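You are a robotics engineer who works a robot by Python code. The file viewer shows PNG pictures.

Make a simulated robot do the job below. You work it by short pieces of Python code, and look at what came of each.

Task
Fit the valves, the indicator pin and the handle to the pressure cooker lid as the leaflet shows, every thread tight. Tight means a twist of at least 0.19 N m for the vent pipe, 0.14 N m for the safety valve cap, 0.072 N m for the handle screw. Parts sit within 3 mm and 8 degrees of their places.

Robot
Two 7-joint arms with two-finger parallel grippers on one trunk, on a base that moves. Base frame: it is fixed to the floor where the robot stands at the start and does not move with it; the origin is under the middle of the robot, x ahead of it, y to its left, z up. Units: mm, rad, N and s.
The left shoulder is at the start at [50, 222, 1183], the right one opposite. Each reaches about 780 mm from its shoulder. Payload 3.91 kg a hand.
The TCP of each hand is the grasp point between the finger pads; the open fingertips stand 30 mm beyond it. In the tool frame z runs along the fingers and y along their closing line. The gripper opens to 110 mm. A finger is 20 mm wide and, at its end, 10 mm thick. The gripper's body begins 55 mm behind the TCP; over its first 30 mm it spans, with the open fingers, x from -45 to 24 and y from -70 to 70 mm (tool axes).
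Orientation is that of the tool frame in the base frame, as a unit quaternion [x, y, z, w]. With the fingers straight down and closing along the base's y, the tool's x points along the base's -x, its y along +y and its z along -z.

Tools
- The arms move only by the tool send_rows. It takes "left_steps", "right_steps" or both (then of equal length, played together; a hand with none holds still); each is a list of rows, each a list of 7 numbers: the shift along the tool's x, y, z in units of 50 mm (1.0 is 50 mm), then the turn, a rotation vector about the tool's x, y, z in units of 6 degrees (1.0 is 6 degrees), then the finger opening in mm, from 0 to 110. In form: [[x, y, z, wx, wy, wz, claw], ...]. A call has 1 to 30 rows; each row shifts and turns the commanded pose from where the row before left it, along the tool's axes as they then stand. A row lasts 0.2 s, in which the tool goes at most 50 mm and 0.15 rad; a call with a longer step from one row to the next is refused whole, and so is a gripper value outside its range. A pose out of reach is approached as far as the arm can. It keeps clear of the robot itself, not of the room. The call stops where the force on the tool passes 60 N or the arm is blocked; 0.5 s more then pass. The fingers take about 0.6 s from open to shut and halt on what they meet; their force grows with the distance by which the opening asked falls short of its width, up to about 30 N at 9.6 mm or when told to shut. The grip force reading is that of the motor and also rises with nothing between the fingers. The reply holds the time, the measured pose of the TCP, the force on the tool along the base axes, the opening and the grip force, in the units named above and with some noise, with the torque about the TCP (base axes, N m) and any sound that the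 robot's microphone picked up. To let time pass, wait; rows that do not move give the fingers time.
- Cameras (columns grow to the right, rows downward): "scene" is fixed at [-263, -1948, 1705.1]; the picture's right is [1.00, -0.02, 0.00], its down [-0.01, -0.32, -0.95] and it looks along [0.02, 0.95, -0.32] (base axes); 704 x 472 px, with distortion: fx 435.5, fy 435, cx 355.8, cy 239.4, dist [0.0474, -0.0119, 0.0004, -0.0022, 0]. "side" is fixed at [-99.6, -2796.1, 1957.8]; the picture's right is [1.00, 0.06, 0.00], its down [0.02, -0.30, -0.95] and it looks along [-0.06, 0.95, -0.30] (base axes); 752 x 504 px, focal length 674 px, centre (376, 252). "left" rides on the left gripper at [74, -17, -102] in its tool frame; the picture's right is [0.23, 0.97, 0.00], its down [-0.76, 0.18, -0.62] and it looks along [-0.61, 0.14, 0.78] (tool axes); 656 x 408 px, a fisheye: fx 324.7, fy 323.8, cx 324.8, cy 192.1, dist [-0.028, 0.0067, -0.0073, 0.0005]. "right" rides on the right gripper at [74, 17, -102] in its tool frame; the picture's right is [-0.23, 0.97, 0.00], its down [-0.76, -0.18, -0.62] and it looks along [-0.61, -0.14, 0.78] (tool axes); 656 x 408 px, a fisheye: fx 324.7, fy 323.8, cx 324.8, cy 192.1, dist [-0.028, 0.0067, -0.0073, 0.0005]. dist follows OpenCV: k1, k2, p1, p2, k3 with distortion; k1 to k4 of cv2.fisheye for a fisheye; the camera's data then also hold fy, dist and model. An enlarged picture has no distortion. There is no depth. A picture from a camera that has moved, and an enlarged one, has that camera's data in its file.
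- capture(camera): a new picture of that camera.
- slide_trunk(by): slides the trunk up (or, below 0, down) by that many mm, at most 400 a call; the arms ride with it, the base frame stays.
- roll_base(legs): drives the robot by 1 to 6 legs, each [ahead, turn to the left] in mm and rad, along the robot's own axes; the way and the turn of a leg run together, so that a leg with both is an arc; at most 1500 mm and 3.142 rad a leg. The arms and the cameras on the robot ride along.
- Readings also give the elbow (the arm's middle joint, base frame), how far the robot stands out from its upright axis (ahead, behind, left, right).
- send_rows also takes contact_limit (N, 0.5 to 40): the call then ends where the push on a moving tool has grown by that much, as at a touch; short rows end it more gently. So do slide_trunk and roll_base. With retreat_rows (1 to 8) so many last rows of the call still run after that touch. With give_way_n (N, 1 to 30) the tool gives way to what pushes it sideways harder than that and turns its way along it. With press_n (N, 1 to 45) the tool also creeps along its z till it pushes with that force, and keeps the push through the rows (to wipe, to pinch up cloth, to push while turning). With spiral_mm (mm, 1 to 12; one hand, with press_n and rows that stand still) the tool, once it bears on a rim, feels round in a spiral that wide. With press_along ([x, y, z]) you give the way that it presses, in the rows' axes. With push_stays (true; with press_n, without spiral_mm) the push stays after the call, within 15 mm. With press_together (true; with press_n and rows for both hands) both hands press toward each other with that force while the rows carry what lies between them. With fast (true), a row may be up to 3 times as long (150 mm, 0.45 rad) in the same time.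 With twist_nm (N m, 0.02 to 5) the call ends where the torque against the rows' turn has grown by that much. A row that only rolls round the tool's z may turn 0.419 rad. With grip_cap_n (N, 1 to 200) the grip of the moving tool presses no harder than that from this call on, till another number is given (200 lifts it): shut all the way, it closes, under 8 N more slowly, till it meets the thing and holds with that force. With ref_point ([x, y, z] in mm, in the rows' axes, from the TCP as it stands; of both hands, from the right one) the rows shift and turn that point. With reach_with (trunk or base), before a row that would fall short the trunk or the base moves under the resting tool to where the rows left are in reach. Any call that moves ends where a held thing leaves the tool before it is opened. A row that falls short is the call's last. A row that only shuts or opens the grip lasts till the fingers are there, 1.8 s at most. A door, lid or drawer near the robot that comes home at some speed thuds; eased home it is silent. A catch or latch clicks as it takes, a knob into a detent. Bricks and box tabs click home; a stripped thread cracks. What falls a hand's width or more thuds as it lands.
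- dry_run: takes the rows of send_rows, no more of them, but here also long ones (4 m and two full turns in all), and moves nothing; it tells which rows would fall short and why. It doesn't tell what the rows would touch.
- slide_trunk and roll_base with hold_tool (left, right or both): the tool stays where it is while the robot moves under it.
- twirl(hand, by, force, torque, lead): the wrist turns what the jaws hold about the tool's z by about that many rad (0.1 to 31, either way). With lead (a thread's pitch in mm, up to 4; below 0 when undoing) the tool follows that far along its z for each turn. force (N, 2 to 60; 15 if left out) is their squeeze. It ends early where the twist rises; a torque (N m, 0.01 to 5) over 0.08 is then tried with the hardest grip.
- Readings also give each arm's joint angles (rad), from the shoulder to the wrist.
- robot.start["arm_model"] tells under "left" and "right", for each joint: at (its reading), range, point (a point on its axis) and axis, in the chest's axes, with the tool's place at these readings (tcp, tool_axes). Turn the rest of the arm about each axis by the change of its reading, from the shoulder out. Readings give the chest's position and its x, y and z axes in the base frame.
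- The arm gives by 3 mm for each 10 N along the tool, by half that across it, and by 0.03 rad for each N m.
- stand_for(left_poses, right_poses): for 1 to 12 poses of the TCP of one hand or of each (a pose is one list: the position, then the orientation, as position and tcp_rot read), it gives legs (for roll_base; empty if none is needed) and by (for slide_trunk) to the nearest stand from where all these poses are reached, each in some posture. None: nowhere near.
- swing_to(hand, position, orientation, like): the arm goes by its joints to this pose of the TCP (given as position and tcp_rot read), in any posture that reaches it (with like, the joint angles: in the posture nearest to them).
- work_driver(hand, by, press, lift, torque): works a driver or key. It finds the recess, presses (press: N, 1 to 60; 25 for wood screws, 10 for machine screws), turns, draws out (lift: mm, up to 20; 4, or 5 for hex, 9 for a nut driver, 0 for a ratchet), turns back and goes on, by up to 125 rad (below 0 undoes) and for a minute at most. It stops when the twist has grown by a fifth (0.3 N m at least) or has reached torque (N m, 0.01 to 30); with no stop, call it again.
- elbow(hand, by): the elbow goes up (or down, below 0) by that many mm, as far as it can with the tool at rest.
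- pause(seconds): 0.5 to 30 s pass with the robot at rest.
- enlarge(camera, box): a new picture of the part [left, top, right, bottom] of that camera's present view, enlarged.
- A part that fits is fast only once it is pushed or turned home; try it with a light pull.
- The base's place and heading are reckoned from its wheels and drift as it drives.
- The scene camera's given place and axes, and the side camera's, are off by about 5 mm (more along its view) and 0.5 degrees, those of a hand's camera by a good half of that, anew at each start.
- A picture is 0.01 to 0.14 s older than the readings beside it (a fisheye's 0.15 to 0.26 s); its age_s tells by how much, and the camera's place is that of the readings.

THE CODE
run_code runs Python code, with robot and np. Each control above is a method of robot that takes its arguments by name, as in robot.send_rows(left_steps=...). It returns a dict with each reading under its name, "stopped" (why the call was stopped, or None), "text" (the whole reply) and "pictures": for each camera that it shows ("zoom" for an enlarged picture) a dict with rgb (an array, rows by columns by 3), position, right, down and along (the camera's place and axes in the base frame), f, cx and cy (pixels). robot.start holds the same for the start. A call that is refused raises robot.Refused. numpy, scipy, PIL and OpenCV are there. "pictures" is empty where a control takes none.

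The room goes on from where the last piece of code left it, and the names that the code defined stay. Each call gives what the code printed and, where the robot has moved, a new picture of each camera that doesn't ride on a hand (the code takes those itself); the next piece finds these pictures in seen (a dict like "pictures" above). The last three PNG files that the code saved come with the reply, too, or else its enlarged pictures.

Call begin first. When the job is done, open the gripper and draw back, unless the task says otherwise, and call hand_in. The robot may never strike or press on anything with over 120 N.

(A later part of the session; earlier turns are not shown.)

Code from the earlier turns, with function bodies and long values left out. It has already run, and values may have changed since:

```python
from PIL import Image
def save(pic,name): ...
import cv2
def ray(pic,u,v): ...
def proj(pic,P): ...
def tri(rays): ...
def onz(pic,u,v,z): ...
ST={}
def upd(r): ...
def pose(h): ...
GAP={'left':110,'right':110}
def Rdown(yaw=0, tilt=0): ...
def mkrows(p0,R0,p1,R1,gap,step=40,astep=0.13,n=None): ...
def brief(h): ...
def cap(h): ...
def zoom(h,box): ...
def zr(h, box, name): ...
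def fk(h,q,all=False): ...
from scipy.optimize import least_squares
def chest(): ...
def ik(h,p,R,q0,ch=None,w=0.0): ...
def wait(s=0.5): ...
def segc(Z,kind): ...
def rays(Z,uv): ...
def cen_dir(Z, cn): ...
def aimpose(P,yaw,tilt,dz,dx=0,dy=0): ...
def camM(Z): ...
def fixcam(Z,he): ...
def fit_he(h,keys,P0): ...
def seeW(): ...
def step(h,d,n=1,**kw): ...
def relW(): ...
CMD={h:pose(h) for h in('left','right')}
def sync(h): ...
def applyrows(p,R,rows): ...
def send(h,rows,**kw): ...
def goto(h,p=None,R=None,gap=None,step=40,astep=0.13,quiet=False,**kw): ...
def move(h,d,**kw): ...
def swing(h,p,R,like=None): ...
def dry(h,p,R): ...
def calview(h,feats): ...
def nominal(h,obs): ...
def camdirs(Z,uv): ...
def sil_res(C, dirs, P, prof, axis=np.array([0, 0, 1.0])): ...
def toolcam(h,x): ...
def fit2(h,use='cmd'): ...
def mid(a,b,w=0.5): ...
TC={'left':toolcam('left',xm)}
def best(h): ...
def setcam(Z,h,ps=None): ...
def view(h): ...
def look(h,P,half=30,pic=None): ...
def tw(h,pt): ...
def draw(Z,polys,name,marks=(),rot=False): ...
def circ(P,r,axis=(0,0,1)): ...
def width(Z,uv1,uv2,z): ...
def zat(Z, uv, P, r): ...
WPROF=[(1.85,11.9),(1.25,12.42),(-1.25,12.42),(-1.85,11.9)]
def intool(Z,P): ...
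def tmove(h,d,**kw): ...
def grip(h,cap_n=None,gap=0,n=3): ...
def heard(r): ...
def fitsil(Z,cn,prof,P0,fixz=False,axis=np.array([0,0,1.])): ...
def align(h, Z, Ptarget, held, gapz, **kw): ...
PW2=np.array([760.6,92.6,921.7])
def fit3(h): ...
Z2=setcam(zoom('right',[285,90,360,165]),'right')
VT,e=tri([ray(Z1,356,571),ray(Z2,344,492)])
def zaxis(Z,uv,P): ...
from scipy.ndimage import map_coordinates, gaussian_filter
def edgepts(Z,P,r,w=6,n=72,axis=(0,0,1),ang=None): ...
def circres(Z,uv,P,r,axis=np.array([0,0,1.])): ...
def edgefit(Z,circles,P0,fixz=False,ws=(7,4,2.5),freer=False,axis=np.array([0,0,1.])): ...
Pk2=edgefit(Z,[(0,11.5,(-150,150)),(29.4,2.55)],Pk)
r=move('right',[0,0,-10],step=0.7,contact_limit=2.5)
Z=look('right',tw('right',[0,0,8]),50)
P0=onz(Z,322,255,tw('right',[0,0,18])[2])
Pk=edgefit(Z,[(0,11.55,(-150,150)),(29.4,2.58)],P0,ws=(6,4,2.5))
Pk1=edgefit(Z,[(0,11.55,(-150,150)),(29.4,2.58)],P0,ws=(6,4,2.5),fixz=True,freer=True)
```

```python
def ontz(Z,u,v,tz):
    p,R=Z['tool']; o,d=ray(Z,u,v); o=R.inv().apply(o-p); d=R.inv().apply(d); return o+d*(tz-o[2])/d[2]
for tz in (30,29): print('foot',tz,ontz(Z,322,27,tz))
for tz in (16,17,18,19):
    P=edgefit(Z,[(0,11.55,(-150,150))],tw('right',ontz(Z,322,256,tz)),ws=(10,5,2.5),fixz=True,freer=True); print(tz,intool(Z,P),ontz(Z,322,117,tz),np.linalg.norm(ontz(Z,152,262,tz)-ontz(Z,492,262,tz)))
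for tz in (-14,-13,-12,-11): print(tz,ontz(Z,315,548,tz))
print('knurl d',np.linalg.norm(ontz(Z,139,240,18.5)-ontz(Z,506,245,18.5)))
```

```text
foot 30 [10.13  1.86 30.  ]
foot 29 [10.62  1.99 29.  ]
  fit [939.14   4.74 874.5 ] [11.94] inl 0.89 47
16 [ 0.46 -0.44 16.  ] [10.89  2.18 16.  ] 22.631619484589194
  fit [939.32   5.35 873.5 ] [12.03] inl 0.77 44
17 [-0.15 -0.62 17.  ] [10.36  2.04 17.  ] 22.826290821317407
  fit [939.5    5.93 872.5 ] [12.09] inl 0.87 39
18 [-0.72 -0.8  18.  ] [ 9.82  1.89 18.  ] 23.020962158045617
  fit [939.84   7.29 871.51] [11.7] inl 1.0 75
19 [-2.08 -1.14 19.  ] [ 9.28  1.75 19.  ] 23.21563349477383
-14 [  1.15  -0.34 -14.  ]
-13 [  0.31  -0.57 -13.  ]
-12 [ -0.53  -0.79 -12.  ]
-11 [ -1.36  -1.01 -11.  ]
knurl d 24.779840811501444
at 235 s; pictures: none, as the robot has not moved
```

```python
tmove('right',[-1.4,-1.0,-1.5],quiet=True); wait(); brief('right')
Z=look('right',tw('right',[0,0,8]),50)
Pt=edgefit(Z,[(0,2.6)],tw('right',[0,0,-9.5]),ws=(16,10,5,2.5),fixz=True,freer=True); print(intool(Z,Pt))
draw(Z,[circ(tw('right',[0,0,19.5]),11.5),circ(tw('right',[0,0,-9.5]),2.6),circ(tw('right',[0,0,30.5]),12.4)],'a.png')
```

```text
right p [939.3, 7.1, 891.2] q [0.708, -0.706, 0.0, -0.002] F [0.2, -0.2, 0.9] M [-0.01, 0.04, 0.03] gap 34.2 gf 0.0 stop None
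  fit [939.58   7.15 901.1 ] [2.63] inl 1.0 73
[-0.32 -0.16 -9.5 ]
at 236 s; pictures: scene, side, a.png
```

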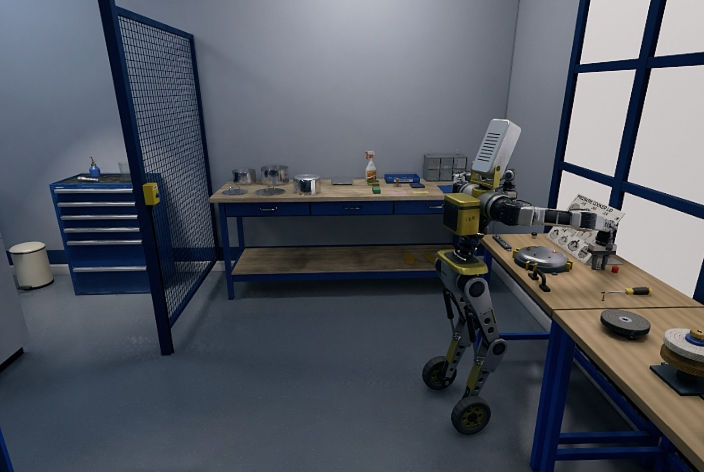

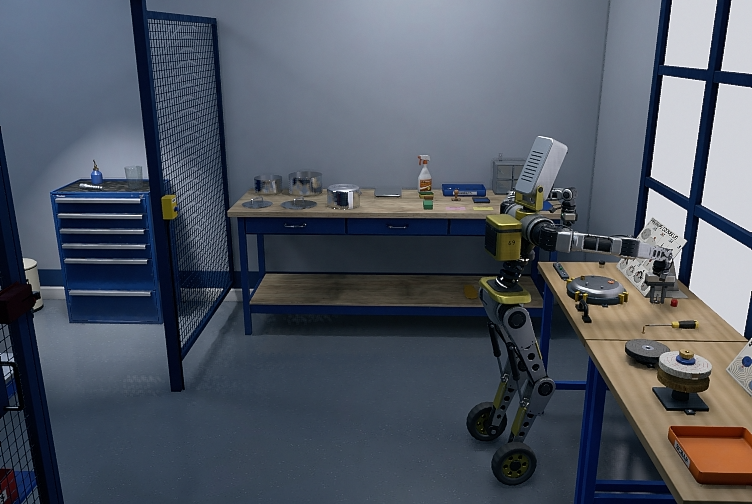

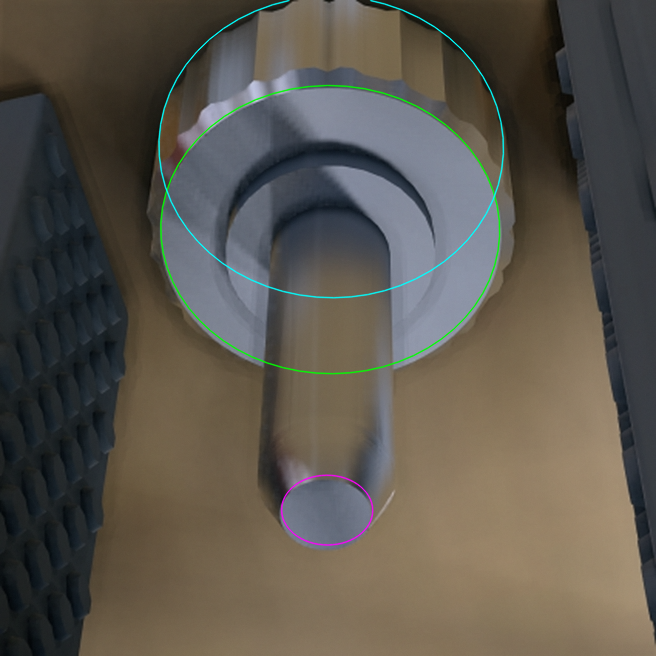

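```python
r=grip('right',20); heard(r)
move('right',[0,0,30],step=6,quiet=True); wait()
Z=look('right',tw('right',[0,0,12]),55)
Pt=edgefit(Z,[(0,2.6)],tw('right',[0,0,-9.5]),ws=(16,10,5,2.5),fixz=True,freer=True); print(intool(Z,Pt))
draw(Z,[circ(tw('right',[0,0,19.5]),11.5),circ(tw('right',[0,0,-9.5]),2.6),circ(tw('right',[0,0,30.5]),12.4)],'a.png')
move('right',[0,0,85],step=20,quiet=True)
SP=np.array([760.3,92.8,932.7])
goto('right',[*SP[:2],1007],Rdown(45),step=25,quiet=True); goto('right',[*SP[:2],1000],step=4); wait(); print(ST['right_joint angles'])
Z=look('right',tw('right',[0,0,45]),55); draw(Z,[circ(SP,2.97),circ(tw('right',[0,0,19.5]),11.5)],'b.png')
```

```text
right p [939.3, 7.1, 891.0] q [0.709, -0.706, -0.001, -0.001] F [1.2, -0.5, -0.1] M [0.0, -0.01, -0.02] gap 23.9 gf 17.3 stop None
  >> right joints allow a turn about the tool's z of: [3.84, -2.094]
  fit [939.32   6.52 931.7 ] [2.65] inl 0.97 72
[-0.34 -0.05 -9.5 ]
right p [761.3, 95.0, 1000.0] q [-0.382, 0.924, -0.001, -0.003] F [0.6, 0.1, -1.6] M [-0.02, 0.01, -0.03] gap 23.9 gf 17.5 stop None
[1.803, 0.485, -1.848, 1.782, 1.745, -1.37, 0.721]
at 244 s; pictures: scene, side, a.png, b.png
```

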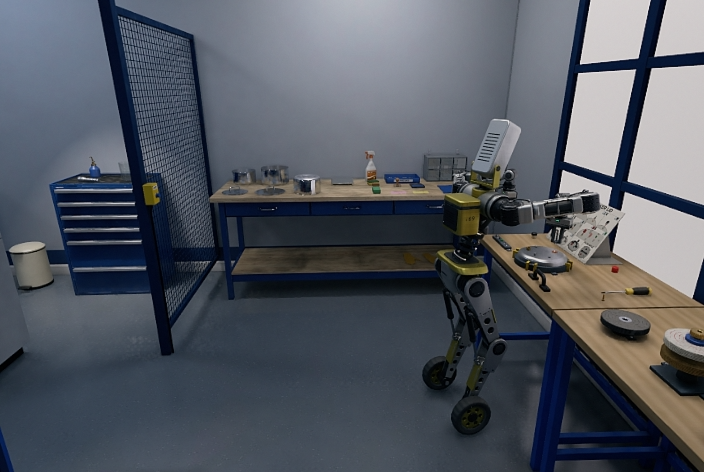

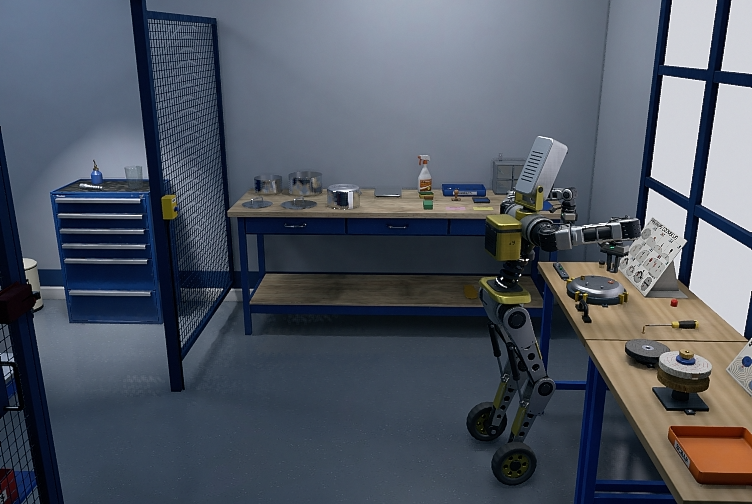

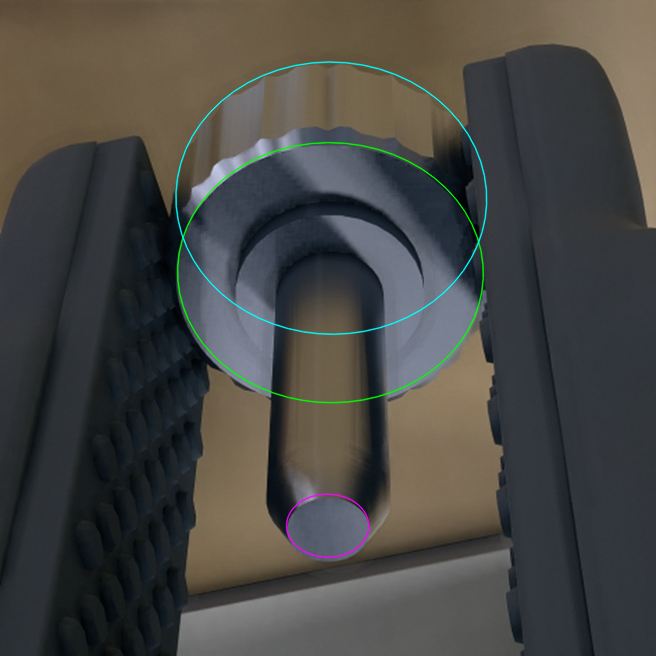

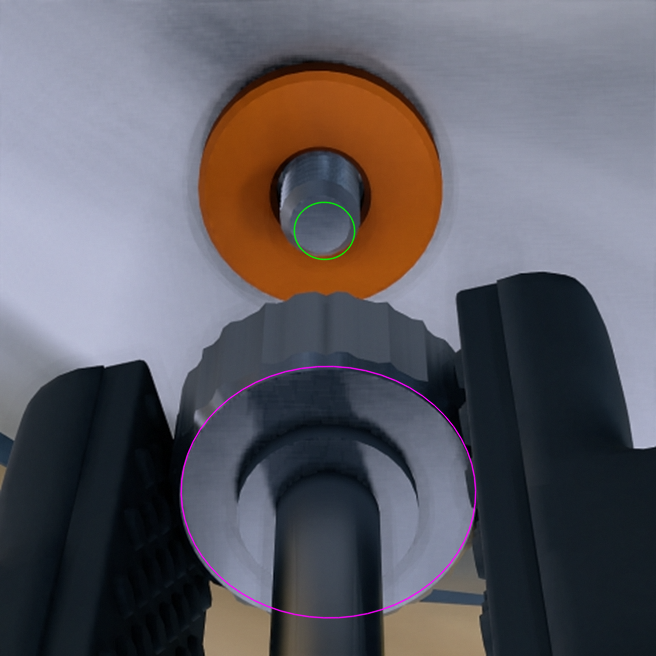

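```python
Ps=edgefit(Z,[(0,2.97)],onz(Z,322,229.5,932.7),fixz=True,ws=(4,2.5)); print(intool(Z,Ps))
cn=segc(Z,'orange'); Pw,e=fitsil(Z,cn,WPROF,PW2); print('washer',Pw,e)
align('right',Z,Ps,[-0.2,0,31.5],4.0,step=6)
def campose(h,C,target,ang=22):
    # tool pose that puts the hand camera at C, hanging under the hand, with the target ang deg off the tool's z
    C=np.array(C,float); d=np.array(target,float)-C; yaw=np.degrees(np.arctan2(d[1],d[0])); tilt=np.degrees(np.arccos(-d[2]/np.linalg.norm(d)))-ang
    R=Rdown(yaw,tilt); return C-R.apply(TC[h][0]),R
p,R=campose('left',[700,420,985],[760,93,935]); print(p,dry('left',p,R))
print(ik('left',p,R,np.array(ST['left_joint angles']),w=1))
```

```text
fit [760.26  92.41 932.7 ] [2.97] inl 0.55 40
[ 1.22 -0.75 67.2 ]
washer [760.65  92.48 922.01] 0.021087306723334365
shift [ -0.61  -1.59 -31.7 ]
right p [759.2, 91.4, 968.0] q [-0.383, 0.924, -0.001, -0.004] F [0.7, -0.5, -0.5] M [-0.01, 0.01, 0.01] gap 23.9 gf 17.3 stop None
[741.37 302.39 995.21] every row is in reach
(array([ 0.8 ,  0.79, -0.77,  1.61,  1.98, -1.28, -1.14]), 0.002102608026041155)
at 246 s; pictures: scene, side
```

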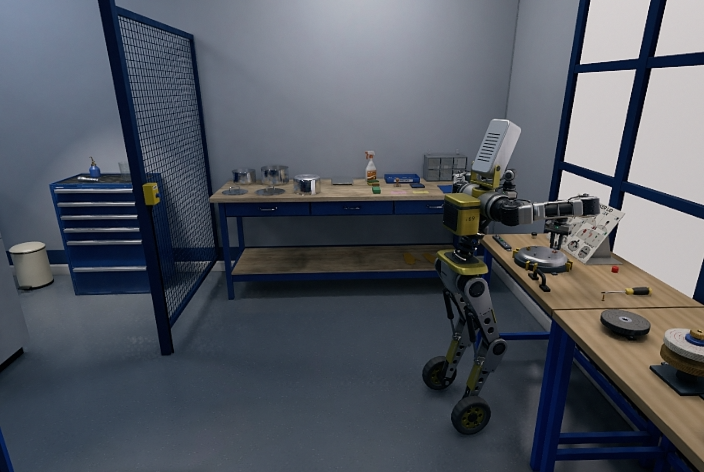

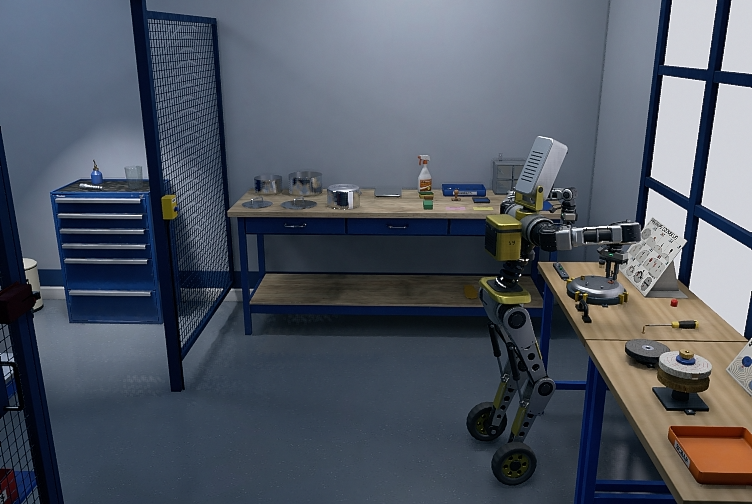

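```python
goto('left',p,R,gap=110); wait(); print(ST['left_elbow'],ST['left_joint angles'])
def side(h,P,half=22,name='s.png',polys=(),marks=()):
    Z=look(h,P,half); draw(Z,polys,name,marks,rot=True); return Z
Zs=side('left',[760.3,92.6,940],polys=[circ(SP,2.97),circ(tw('right',[-0.2,0,31.5]),12.4)])
Image.fromarray(view('left')['rgb'][::-1,::-1]).save('a.png')
```

```text
left p [741.1, 302.9, 996.5] q [0.558, 0.665, -0.319, 0.381] F [0.4, 0.2, -0.5] M [0.01, -0.01, -0.05] gap 109.8 gf 0.0 stop None
[437.6, 553.4, 1093.4] [1.037, 0.901, -1.133, 1.616, 2.201, -1.101, -1.244]
at 249 s; pictures: scene, side, s.png, a.png
```

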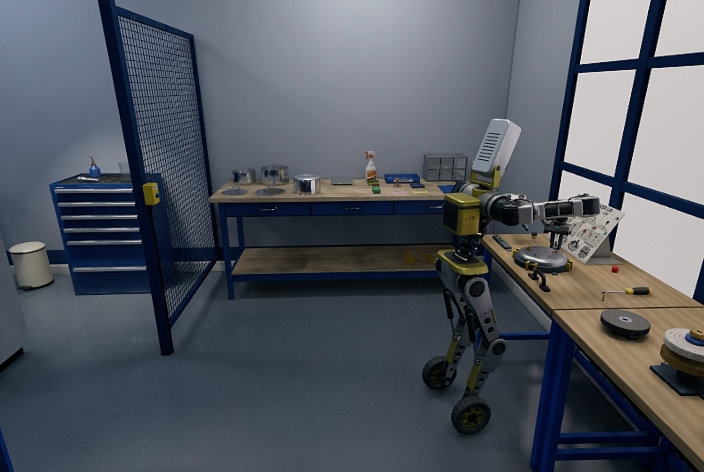

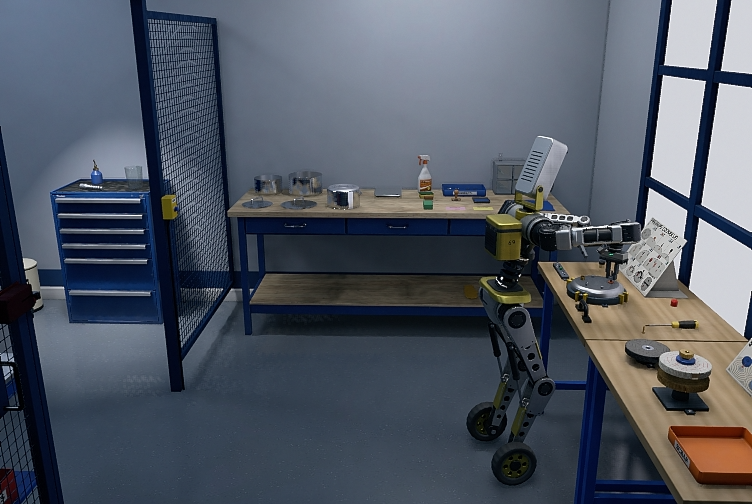

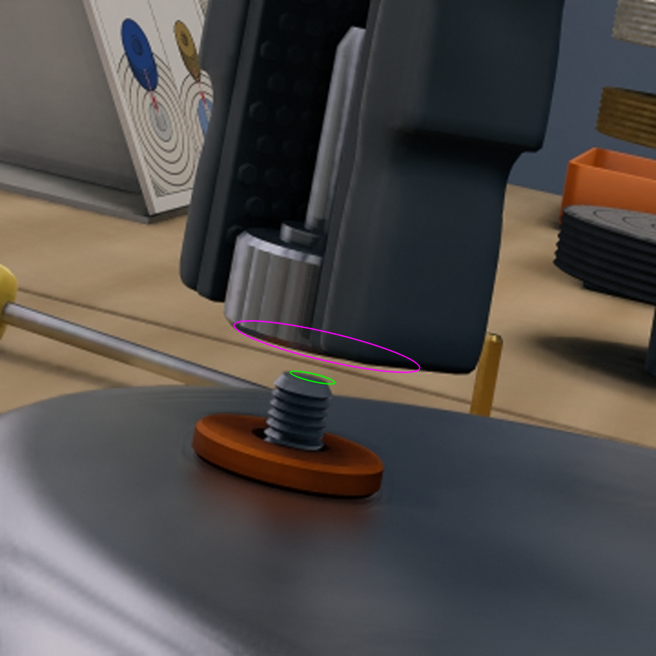

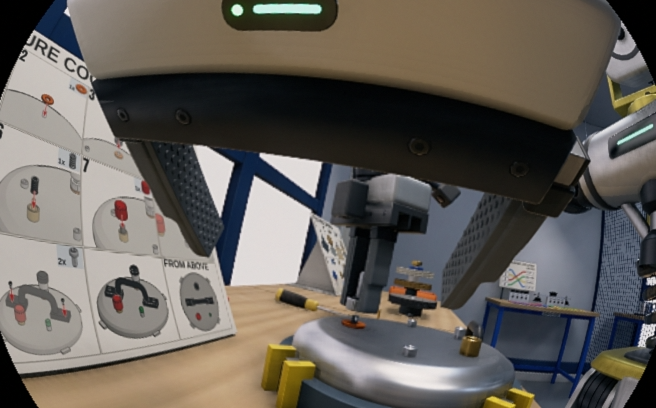

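```python
def rect(Z,P,span,size=656):
    # upright virtual view of the point P, span mm wide
    C=Z['position']; al=np.array(P,float)-C; L=np.linalg.norm(al); al/=L; rt=np.cross(al,[0,0,1.]); rt/=np.linalg.norm(rt); dn=np.cross(al,rt); f=size*L/span
    V_=dict(position=C,right=rt,down=dn,along=al,f=f,cx=size/2,cy=size/2,tool=Z.get('tool'))
    K1=np.array([[Z['f'],0,Z['cx']],[0,Z['f'],Z['cy']],[0,0,1]]);K2=np.array([[f,0,size/2],[0,f,size/2],[0,0,1]])
    H=K2@np.c_[rt,dn,al].T@camM(Z)@np.linalg.inv(K1)
    V_['rgb']=cv2.warpPerspective(np.ascontiguousarray(Z['rgb']).astype(np.uint8),H,(size,size),flags=cv2.INTER_CUBIC); return V_
def side(h,P,span=60,name='s.png',polys=(),marks=(),gain=1.0):
    pic=view(h); L=np.linalg.norm(np.array(P)-pic['position']); Z=look(h,P,max(12,span/L*325*0.62),pic); V_=rect(Z,P,span)
    if gain!=1: V_['rgb']=(255*(V_['rgb']/255.)**(1/gain)).astype(np.uint8)
    draw(V_,polys,name,marks); return V_
goto('right',R=Rdown(100),quiet=True); wait()
side('left',[760.3,92.6,938],name='a.png')
r=move('right',[0,0,-9],step=0.7,contact_limit=3); heard(r); wait(); brief('right')
side('left',[760.3,92.6,938],name='b.png')
```

```text
right p [759.9, 92.2, 960.7] q [0.763, -0.646, 0.0, 0.002] F [0.6, -1.0, 0.2] M [-0.02, 0.01, 0.0] gap 23.9 gf 17.5 stop None
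  >> right joints allow a turn about the tool's z of: [3.142, -2.793]
right p [759.9, 92.2, 960.7] q [0.764, -0.645, 0.0, 0.002] F [0.7, -0.9, 1.7] M [-0.02, 0.03, -0.02] gap 23.9 gf 17.7 stop None
at 255 s; pictures: scene, side, a.png, b.png
```

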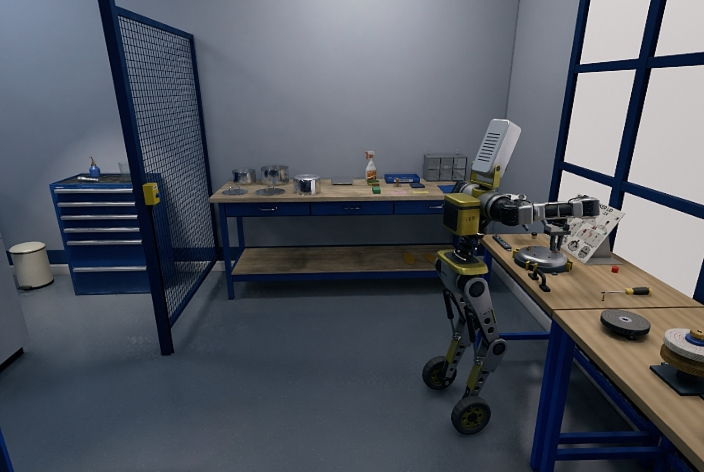

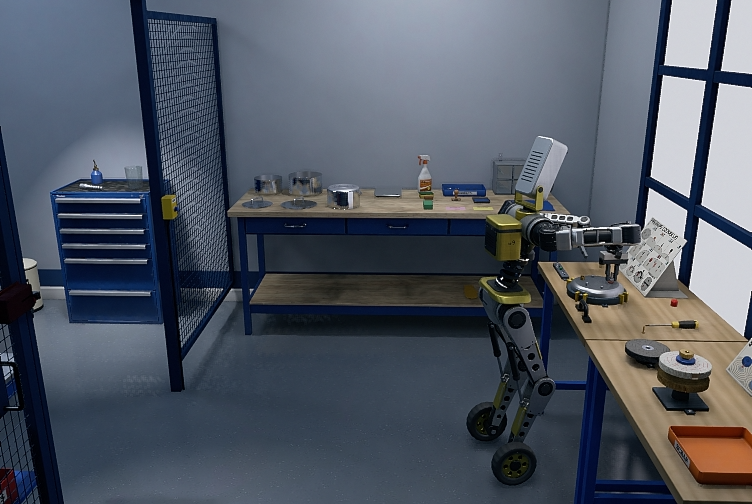

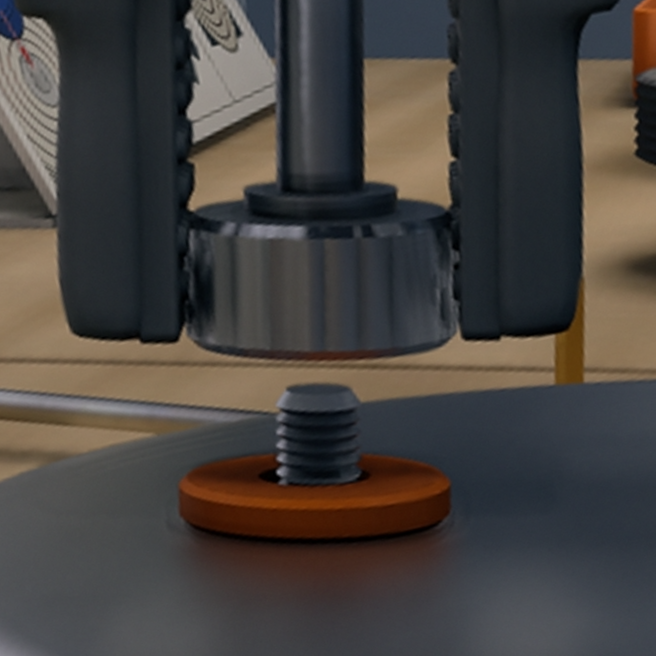

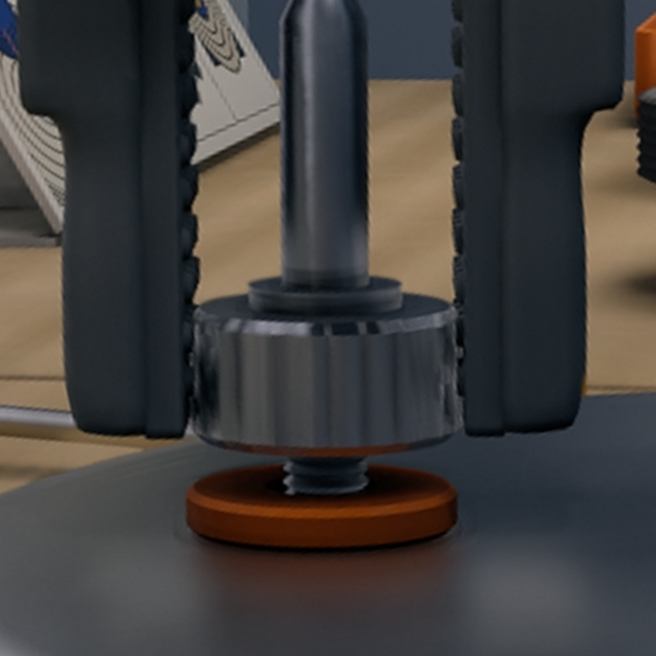

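```python
r=send('right',[[0,0,0,0,0,1.5,0]]*18,press_n=4,twist_nm=0.15); heard(r); wait(); brief('right')
side('left',[760.3,92.6,938],name='a.png')
```

```text
>> right joints allow a turn about the tool's z of: [0.349, -5.585]
right p [758.7, 93.0, 959.6] q [0.519, 0.855, 0.0, -0.001] F [1.0, 2.0, 4.6] M [0.06, -0.01, 0.02] gap 23.9 gf 18.0 stop None
at 259 s; pictures: scene, side, a.png
```

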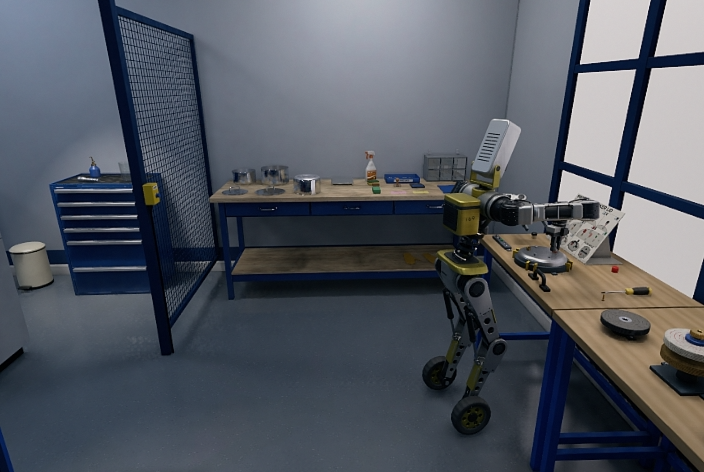

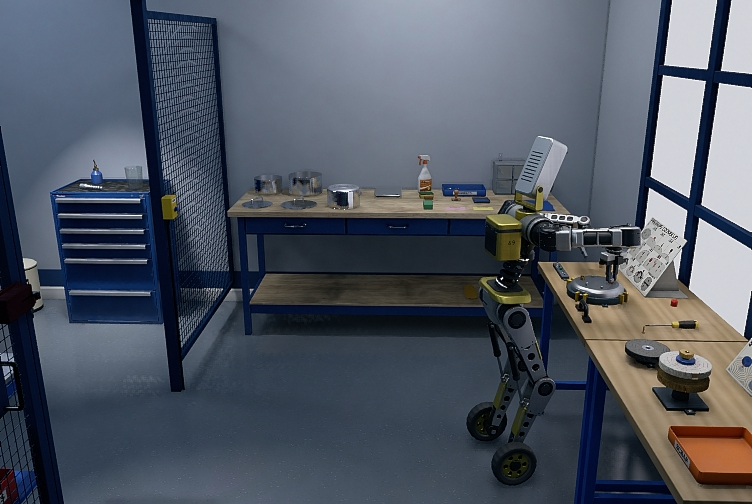

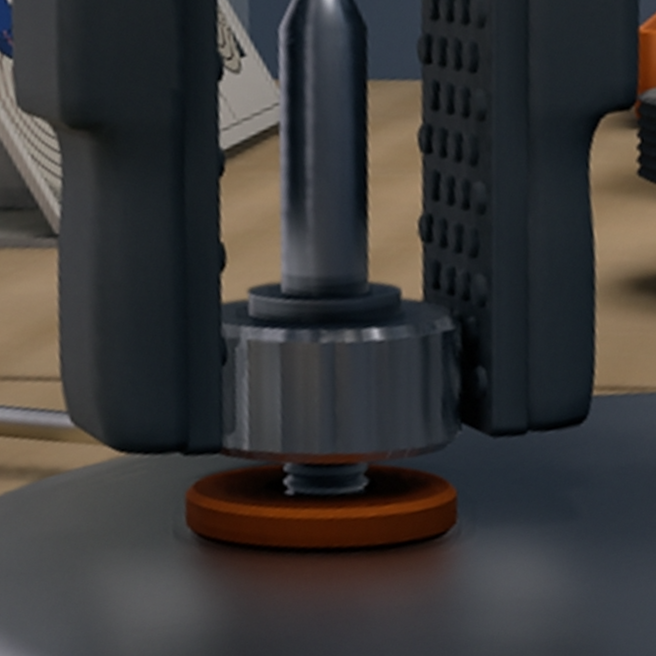

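```python
def twirl(h,**kw):
    r=upd(robot.twirl(hand=h,**kw)); sync(h); GAP[h]=ST[h+'_finger_gap']; heard(r); brief(h); return r
r=twirl('right',by=15.0,force=15,lead=1.25); print(ST['right_joint angles'])
wait(); side('left',[760.3,92.6,938],name='a.png')
```

```text
>> fingers rolled: 14.992 | strokes: 6
right p [758.8, 92.0, 955.4] q [0.194, 0.981, 0.004, -0.005] F [-0.4, 0.5, 0.4] M [0.01, 0.02, -0.01] gap 37.7 gf 0.0 stop None
[0.97, 0.386, -0.96, 1.785, 1.07, -1.977, 1.766]
at 313 s; pictures: scene, side, a.png
```

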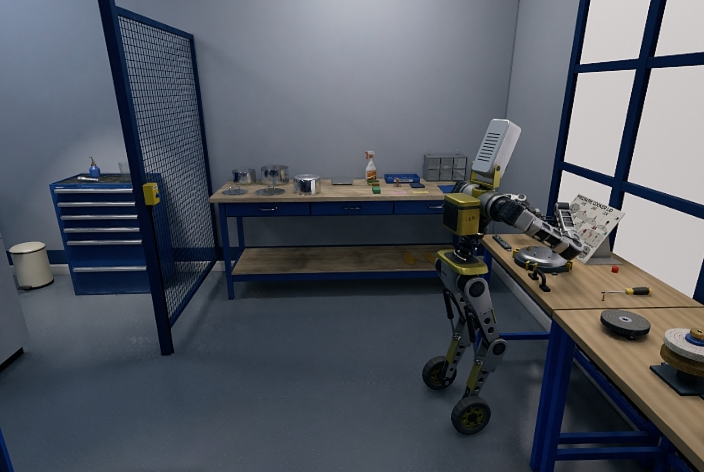

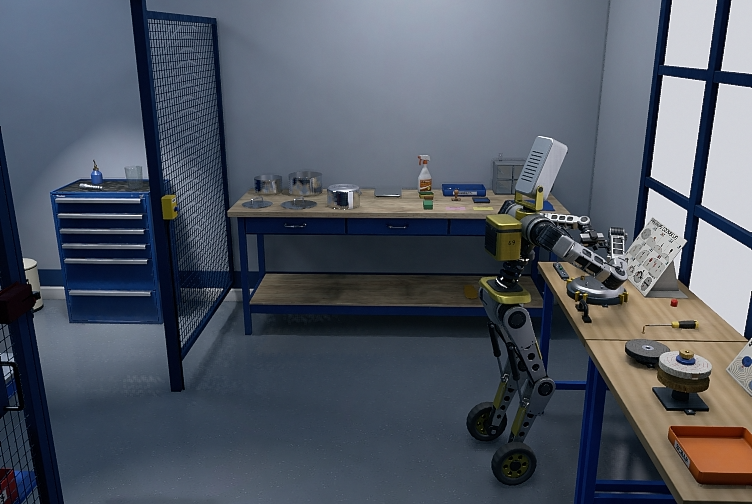

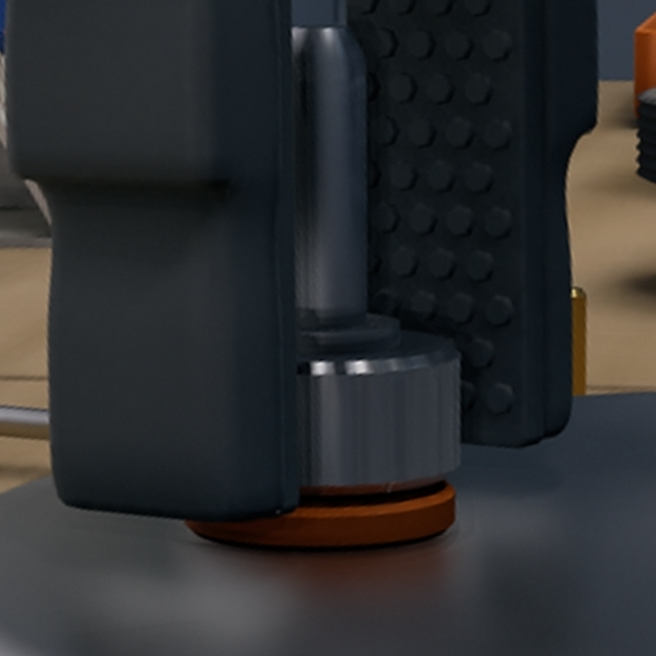

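```python
print(ST['right_elbow'])
def elbow(h,by):
    r=upd(robot.elbow(hand=h,by=by)); heard(r); print(h,'elbow',ST[h+'_elbow'],ST[h+'_joint angles'],ST[h+'_position']); return r
elbow('right',180)
Z=look('right',tw('right',[0,0,5]),55)
Pt=edgefit(Z,[(0,2.6)],[760.3,92.6,965.3],ws=(16,10,5,2.5),fixz=True,freer=True); print(intool(Z,Pt))
draw(Z,[circ(Pt,2.6),circ(Pt-[0,0,29],11.5)],'b.png')
```

```text
[689.7, -169.8, 1039.1]
right elbow [725.5, -188.3, 1219.9] [1.724, 0.49, -1.887, 1.787, 1.663, -1.295, 1.908] [760.1, 92.0, 956.2]
  fit [759.84  92.41 965.3 ] [1.91] inl 0.79 29
[-0.1   0.59 -9.5 ]
at 315 s; pictures: scene, side, b.png
```

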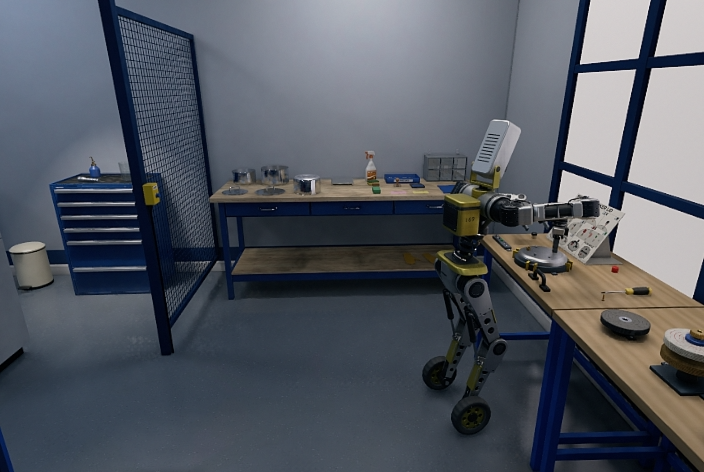

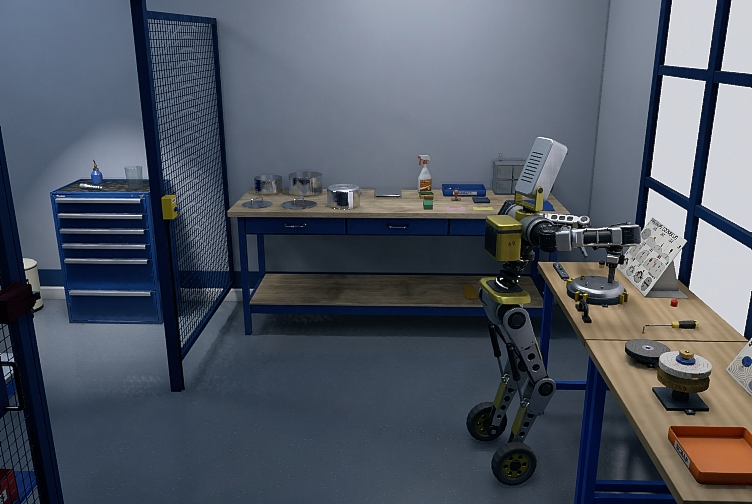

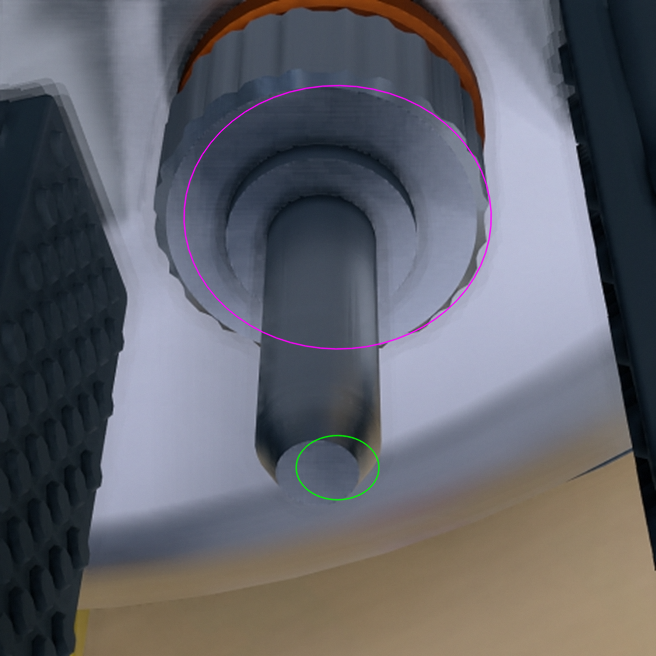

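```python
c_=ontz(Z,317,472,-9.3); print(c_)
tmove('right',[c_[0],c_[1],-1.5],quiet=True)
goto('right',R=Rdown(80),quiet=True)
r=twirl('right',by=9.0,force=15,lead=1.25,torque=0.26); print(ST['right_joint angles'],ST['right_elbow'])
wait(); side('left',[760.3,92.6,938],name='a.png')
```

```text
[-0.32 -0.77 -9.3 ]
  >> fingers rolled: 8.133 | strokes: 5 | stopped: the twist at the wrist rose to the torque asked for
right p [760.5, 93.2, 955.0] q [0.276, 0.961, 0.001, 0.003] F [1.3, 0.4, -0.4] M [0.02, -0.01, 0.01] gap 38.2 gf 0.1 stop the twist at the wrist rose to the torque asked for
[1.255, 0.499, -1.332, 1.791, 1.309, -1.709, 2.056] [717.7, -191.8, 1112.1]
at 353 s; pictures: scene, side, a.png
```

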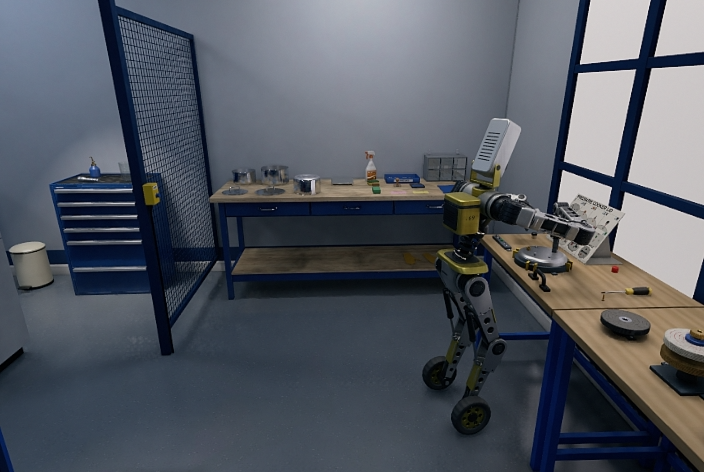

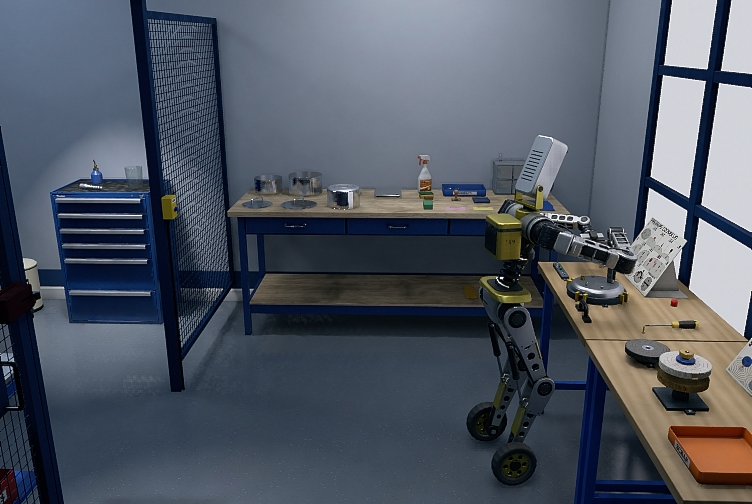

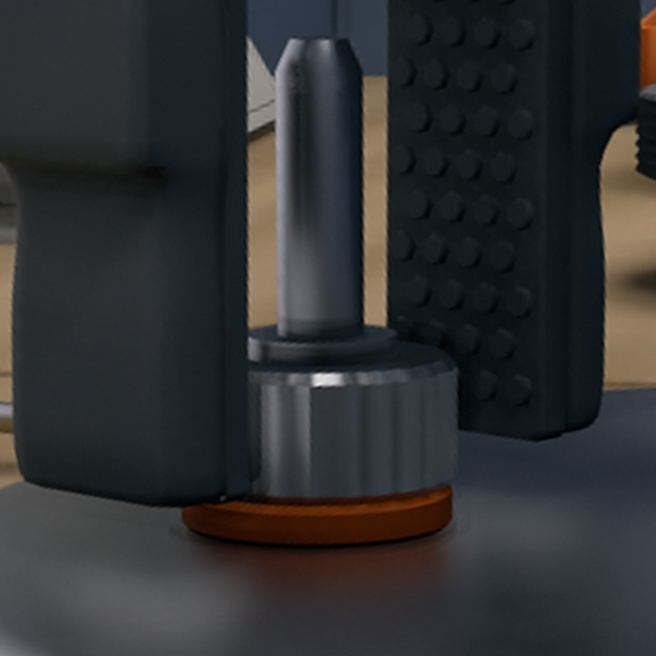

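```python
def meanM(h,n=4):
    F=[];M=[]
    for i in range(n):
        wait(0.5); F.append(ST[h+'_force']); M.append(ST[h+'_moment'])
    return np.mean(F,0),np.mean(M,0)
elbow('right',100)
move('right',[0,0,1.5],quiet=True)
goto('right',R=Rdown(90),quiet=True)
F0,M0_=meanM('right'); print(F0,M0_)
grip('right',200); F1,M1=meanM('right'); print(F1,M1)
Za=look('right',tw('right',[0,0,22]),40); draw(Za,[],'a.png')
for k in range(8):
    r=send('right',[[0,0,0,0,0,0.7/6,0]]); F,M=meanM('right',3); print(k,F,np.round(M[2],3),r['stopped'])
    if M[2]-M0_[2]>0.24: break
Zb=look('right',tw('right',[0,0,22]),40); draw(Zb,[],'b.png')
```

```text
right elbow [730.3, -184.1, 1210.8] [1.679, 0.496, -1.834, 1.792, 1.613, -1.344, 2.098] [760.2, 93.1, 955.2]
[0.4  0.03 0.12] [ 0.   -0.02  0.  ]
right p [760.8, 90.6, 958.4] q [-0.707, 0.707, 0.001, 0.002] F [0.8, 0.1, 0.1] M [0.02, 0.04, -0.01] gap 23.3 gf 29.9 stop None
[-0.05 -0.23 -0.02] [-0.    0.03  0.02]
0 [ 0.47 -0.07 -0.03] 0.077 None
1 [ 0.07 -1.57 -0.43] 0.077 None
2 [-0.3   0.2   0.13] 0.08 None
3 [-0.4  -0.47  0.53] 0.063 None
4 [ 2.83 -0.4   0.43] 0.077 None
5 [ 0.37  0.1  -0.17] 0.1 None
6 [-0.3   0.    0.17] 0.097 None
7 [-0.23  0.    0.17] 0.083 None
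at 378 s; pictures: scene, side, a.png, b.png
```

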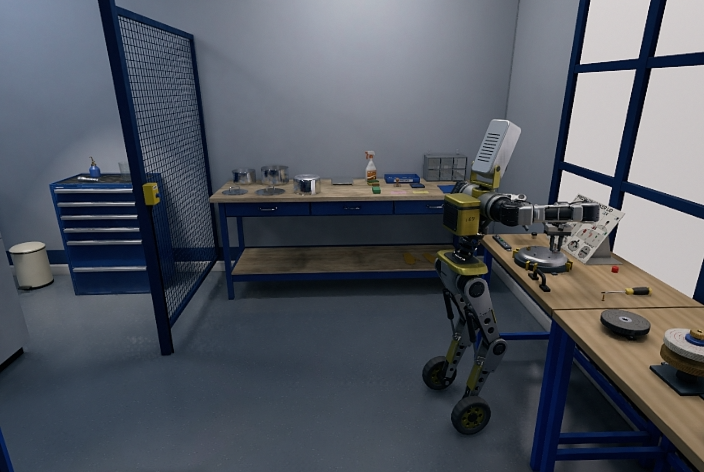

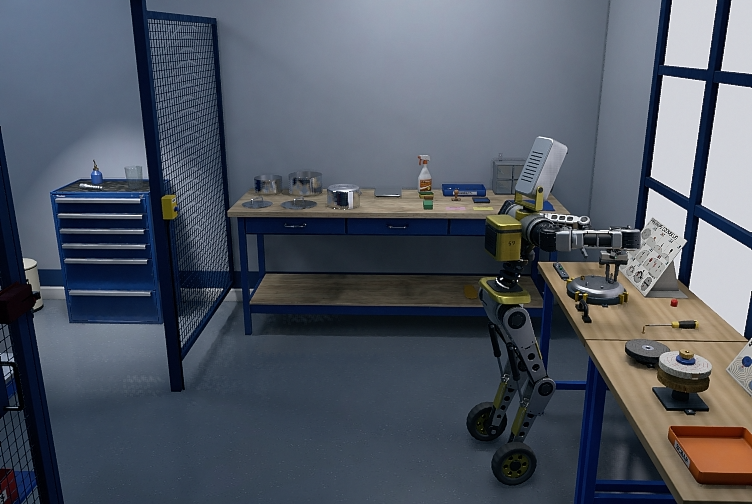

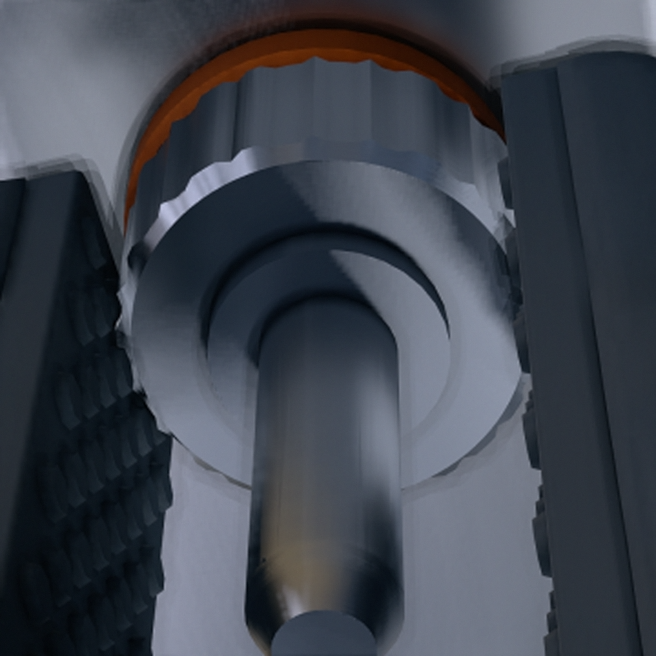

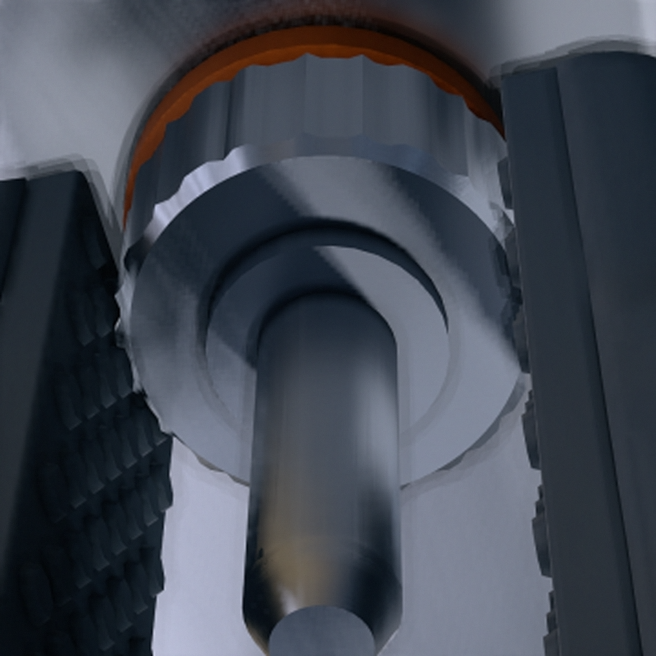

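```python
def yawof(R): x=R.apply([-1,0,0]); return np.degrees(np.arctan2(x[1],x[0]))
y0=yawof(pose('right')[1])
r=send('right',[[0,0,0,0,0,0.25,0]]*24,twist_nm=0.28); heard(r); brief('right'); print('turned',y0-yawof(pose('right')[1]))
for i in range(3): wait(); print(ST['right_moment'])
Zc_=look('right',tw('right',[0,0,22]),40); draw(Zc_,[],'b.png')
```

```text
>> right joints allow a turn about the tool's z of: [2.618, -3.142] | stopped in row 11 (right hand): the torque grew by the amount asked; the commanded pose is now the measured one
right p [760.6, 91.3, 958.3] q [-0.583, 0.813, 0.0, 0.001] F [-0.3, -0.3, 0.1] M [0.03, 0.0, -0.11] gap 23.4 gf 30.4 stop stopped in row 11 (right hand): the torque grew by the amount asked; the commanded pose is now the measured one
turned 13.282270198251823
[0.01, -0.01, -0.07]
[-0.02, 0.0, -0.04]
[0.0, 0.05, -0.01]
at 384 s; pictures: scene, side, b.png
```

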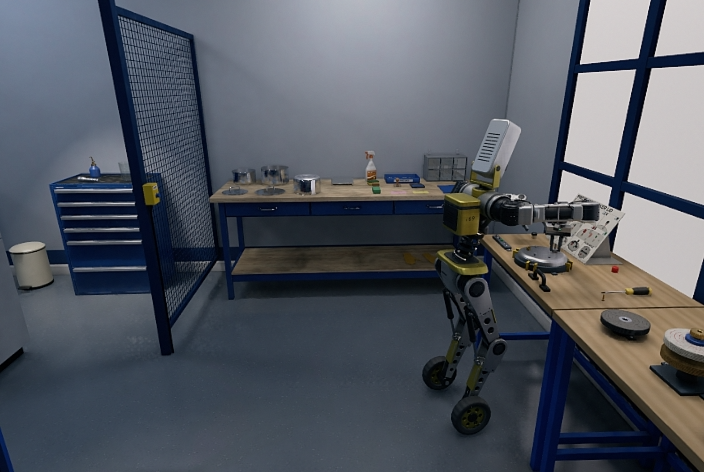

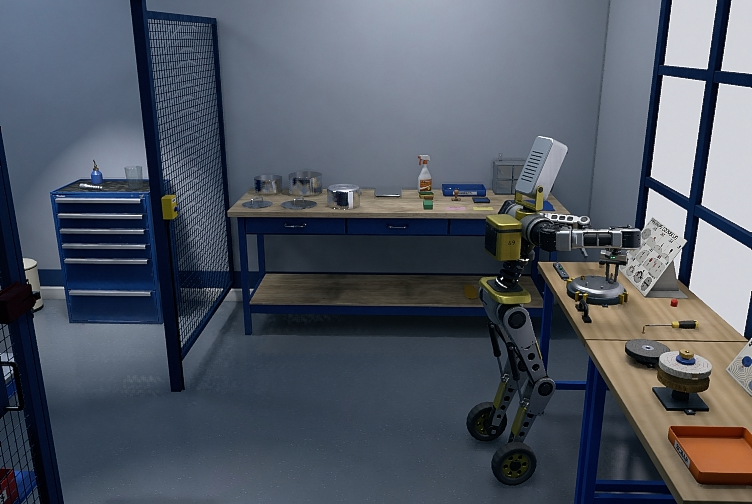

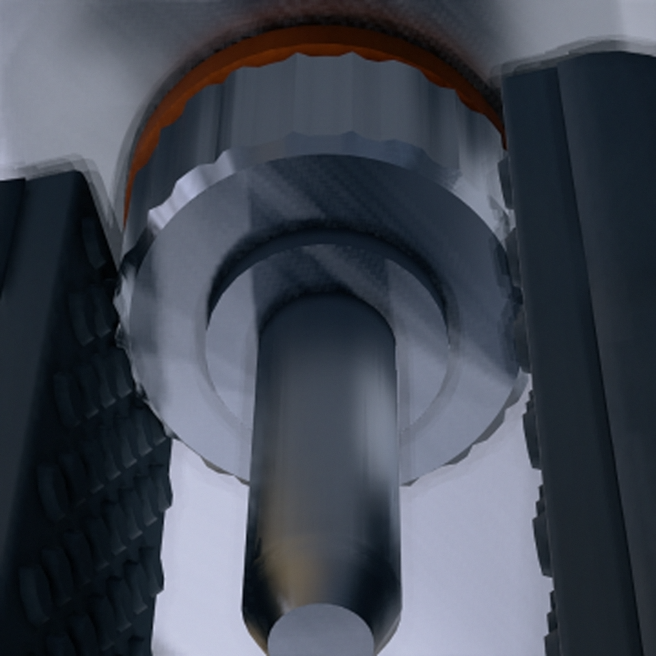

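```python
wait(1.5); brief('right')
y0=yawof(pose('right')[1])
r=send('right',[[0,0,0,0,0,0.25,0]]*16,twist_nm=0.26); heard(r); brief('right'); print('turned',y0-yawof(pose('right')[1]))
grip('right',gap=40)
move('right',[0,0,60],step=10); wait()
side('left',[760.3,92.6,940],name='a.png')
```

```text
right p [760.6, 91.3, 958.3] q [-0.586, 0.811, -0.001, 0.002] F [0.5, -0.6, 0.4] M [0.0, -0.02, -0.04] gap 23.4 gf 29.7 stop None
  >> right joints allow a turn about the tool's z of: [2.618, -3.142] | stopped in row 3 (right hand): the torque grew by the amount asked; the commanded pose is now the measured one
right p [759.3, 91.7, 958.5] q [-0.58, 0.814, 0.0, 0.002] F [-0.9, 0.0, 0.4] M [-0.03, 0.02, -0.03] gap 23.4 gf 30.3 stop stopped in row 3 (right hand): the torque grew by the amount asked; the commanded pose is now the measured one
turned 0.7590356301358128
right p [759.4, 91.7, 958.5] q [-0.58, 0.814, 0.0, 0.002] F [-0.3, -0.6, 0.2] M [-0.01, 0.0, 0.01] gap 40.7 gf 0.0 stop None
right p [760.8, 91.6, 1018.9] q [-0.58, 0.814, 0.0, 0.002] F [-0.9, 0.1, 0.4] M [0.02, 0.01, -0.02] gap 40.7 gf 0.1 stop None
at 389 s; pictures: scene, side, a.png
```

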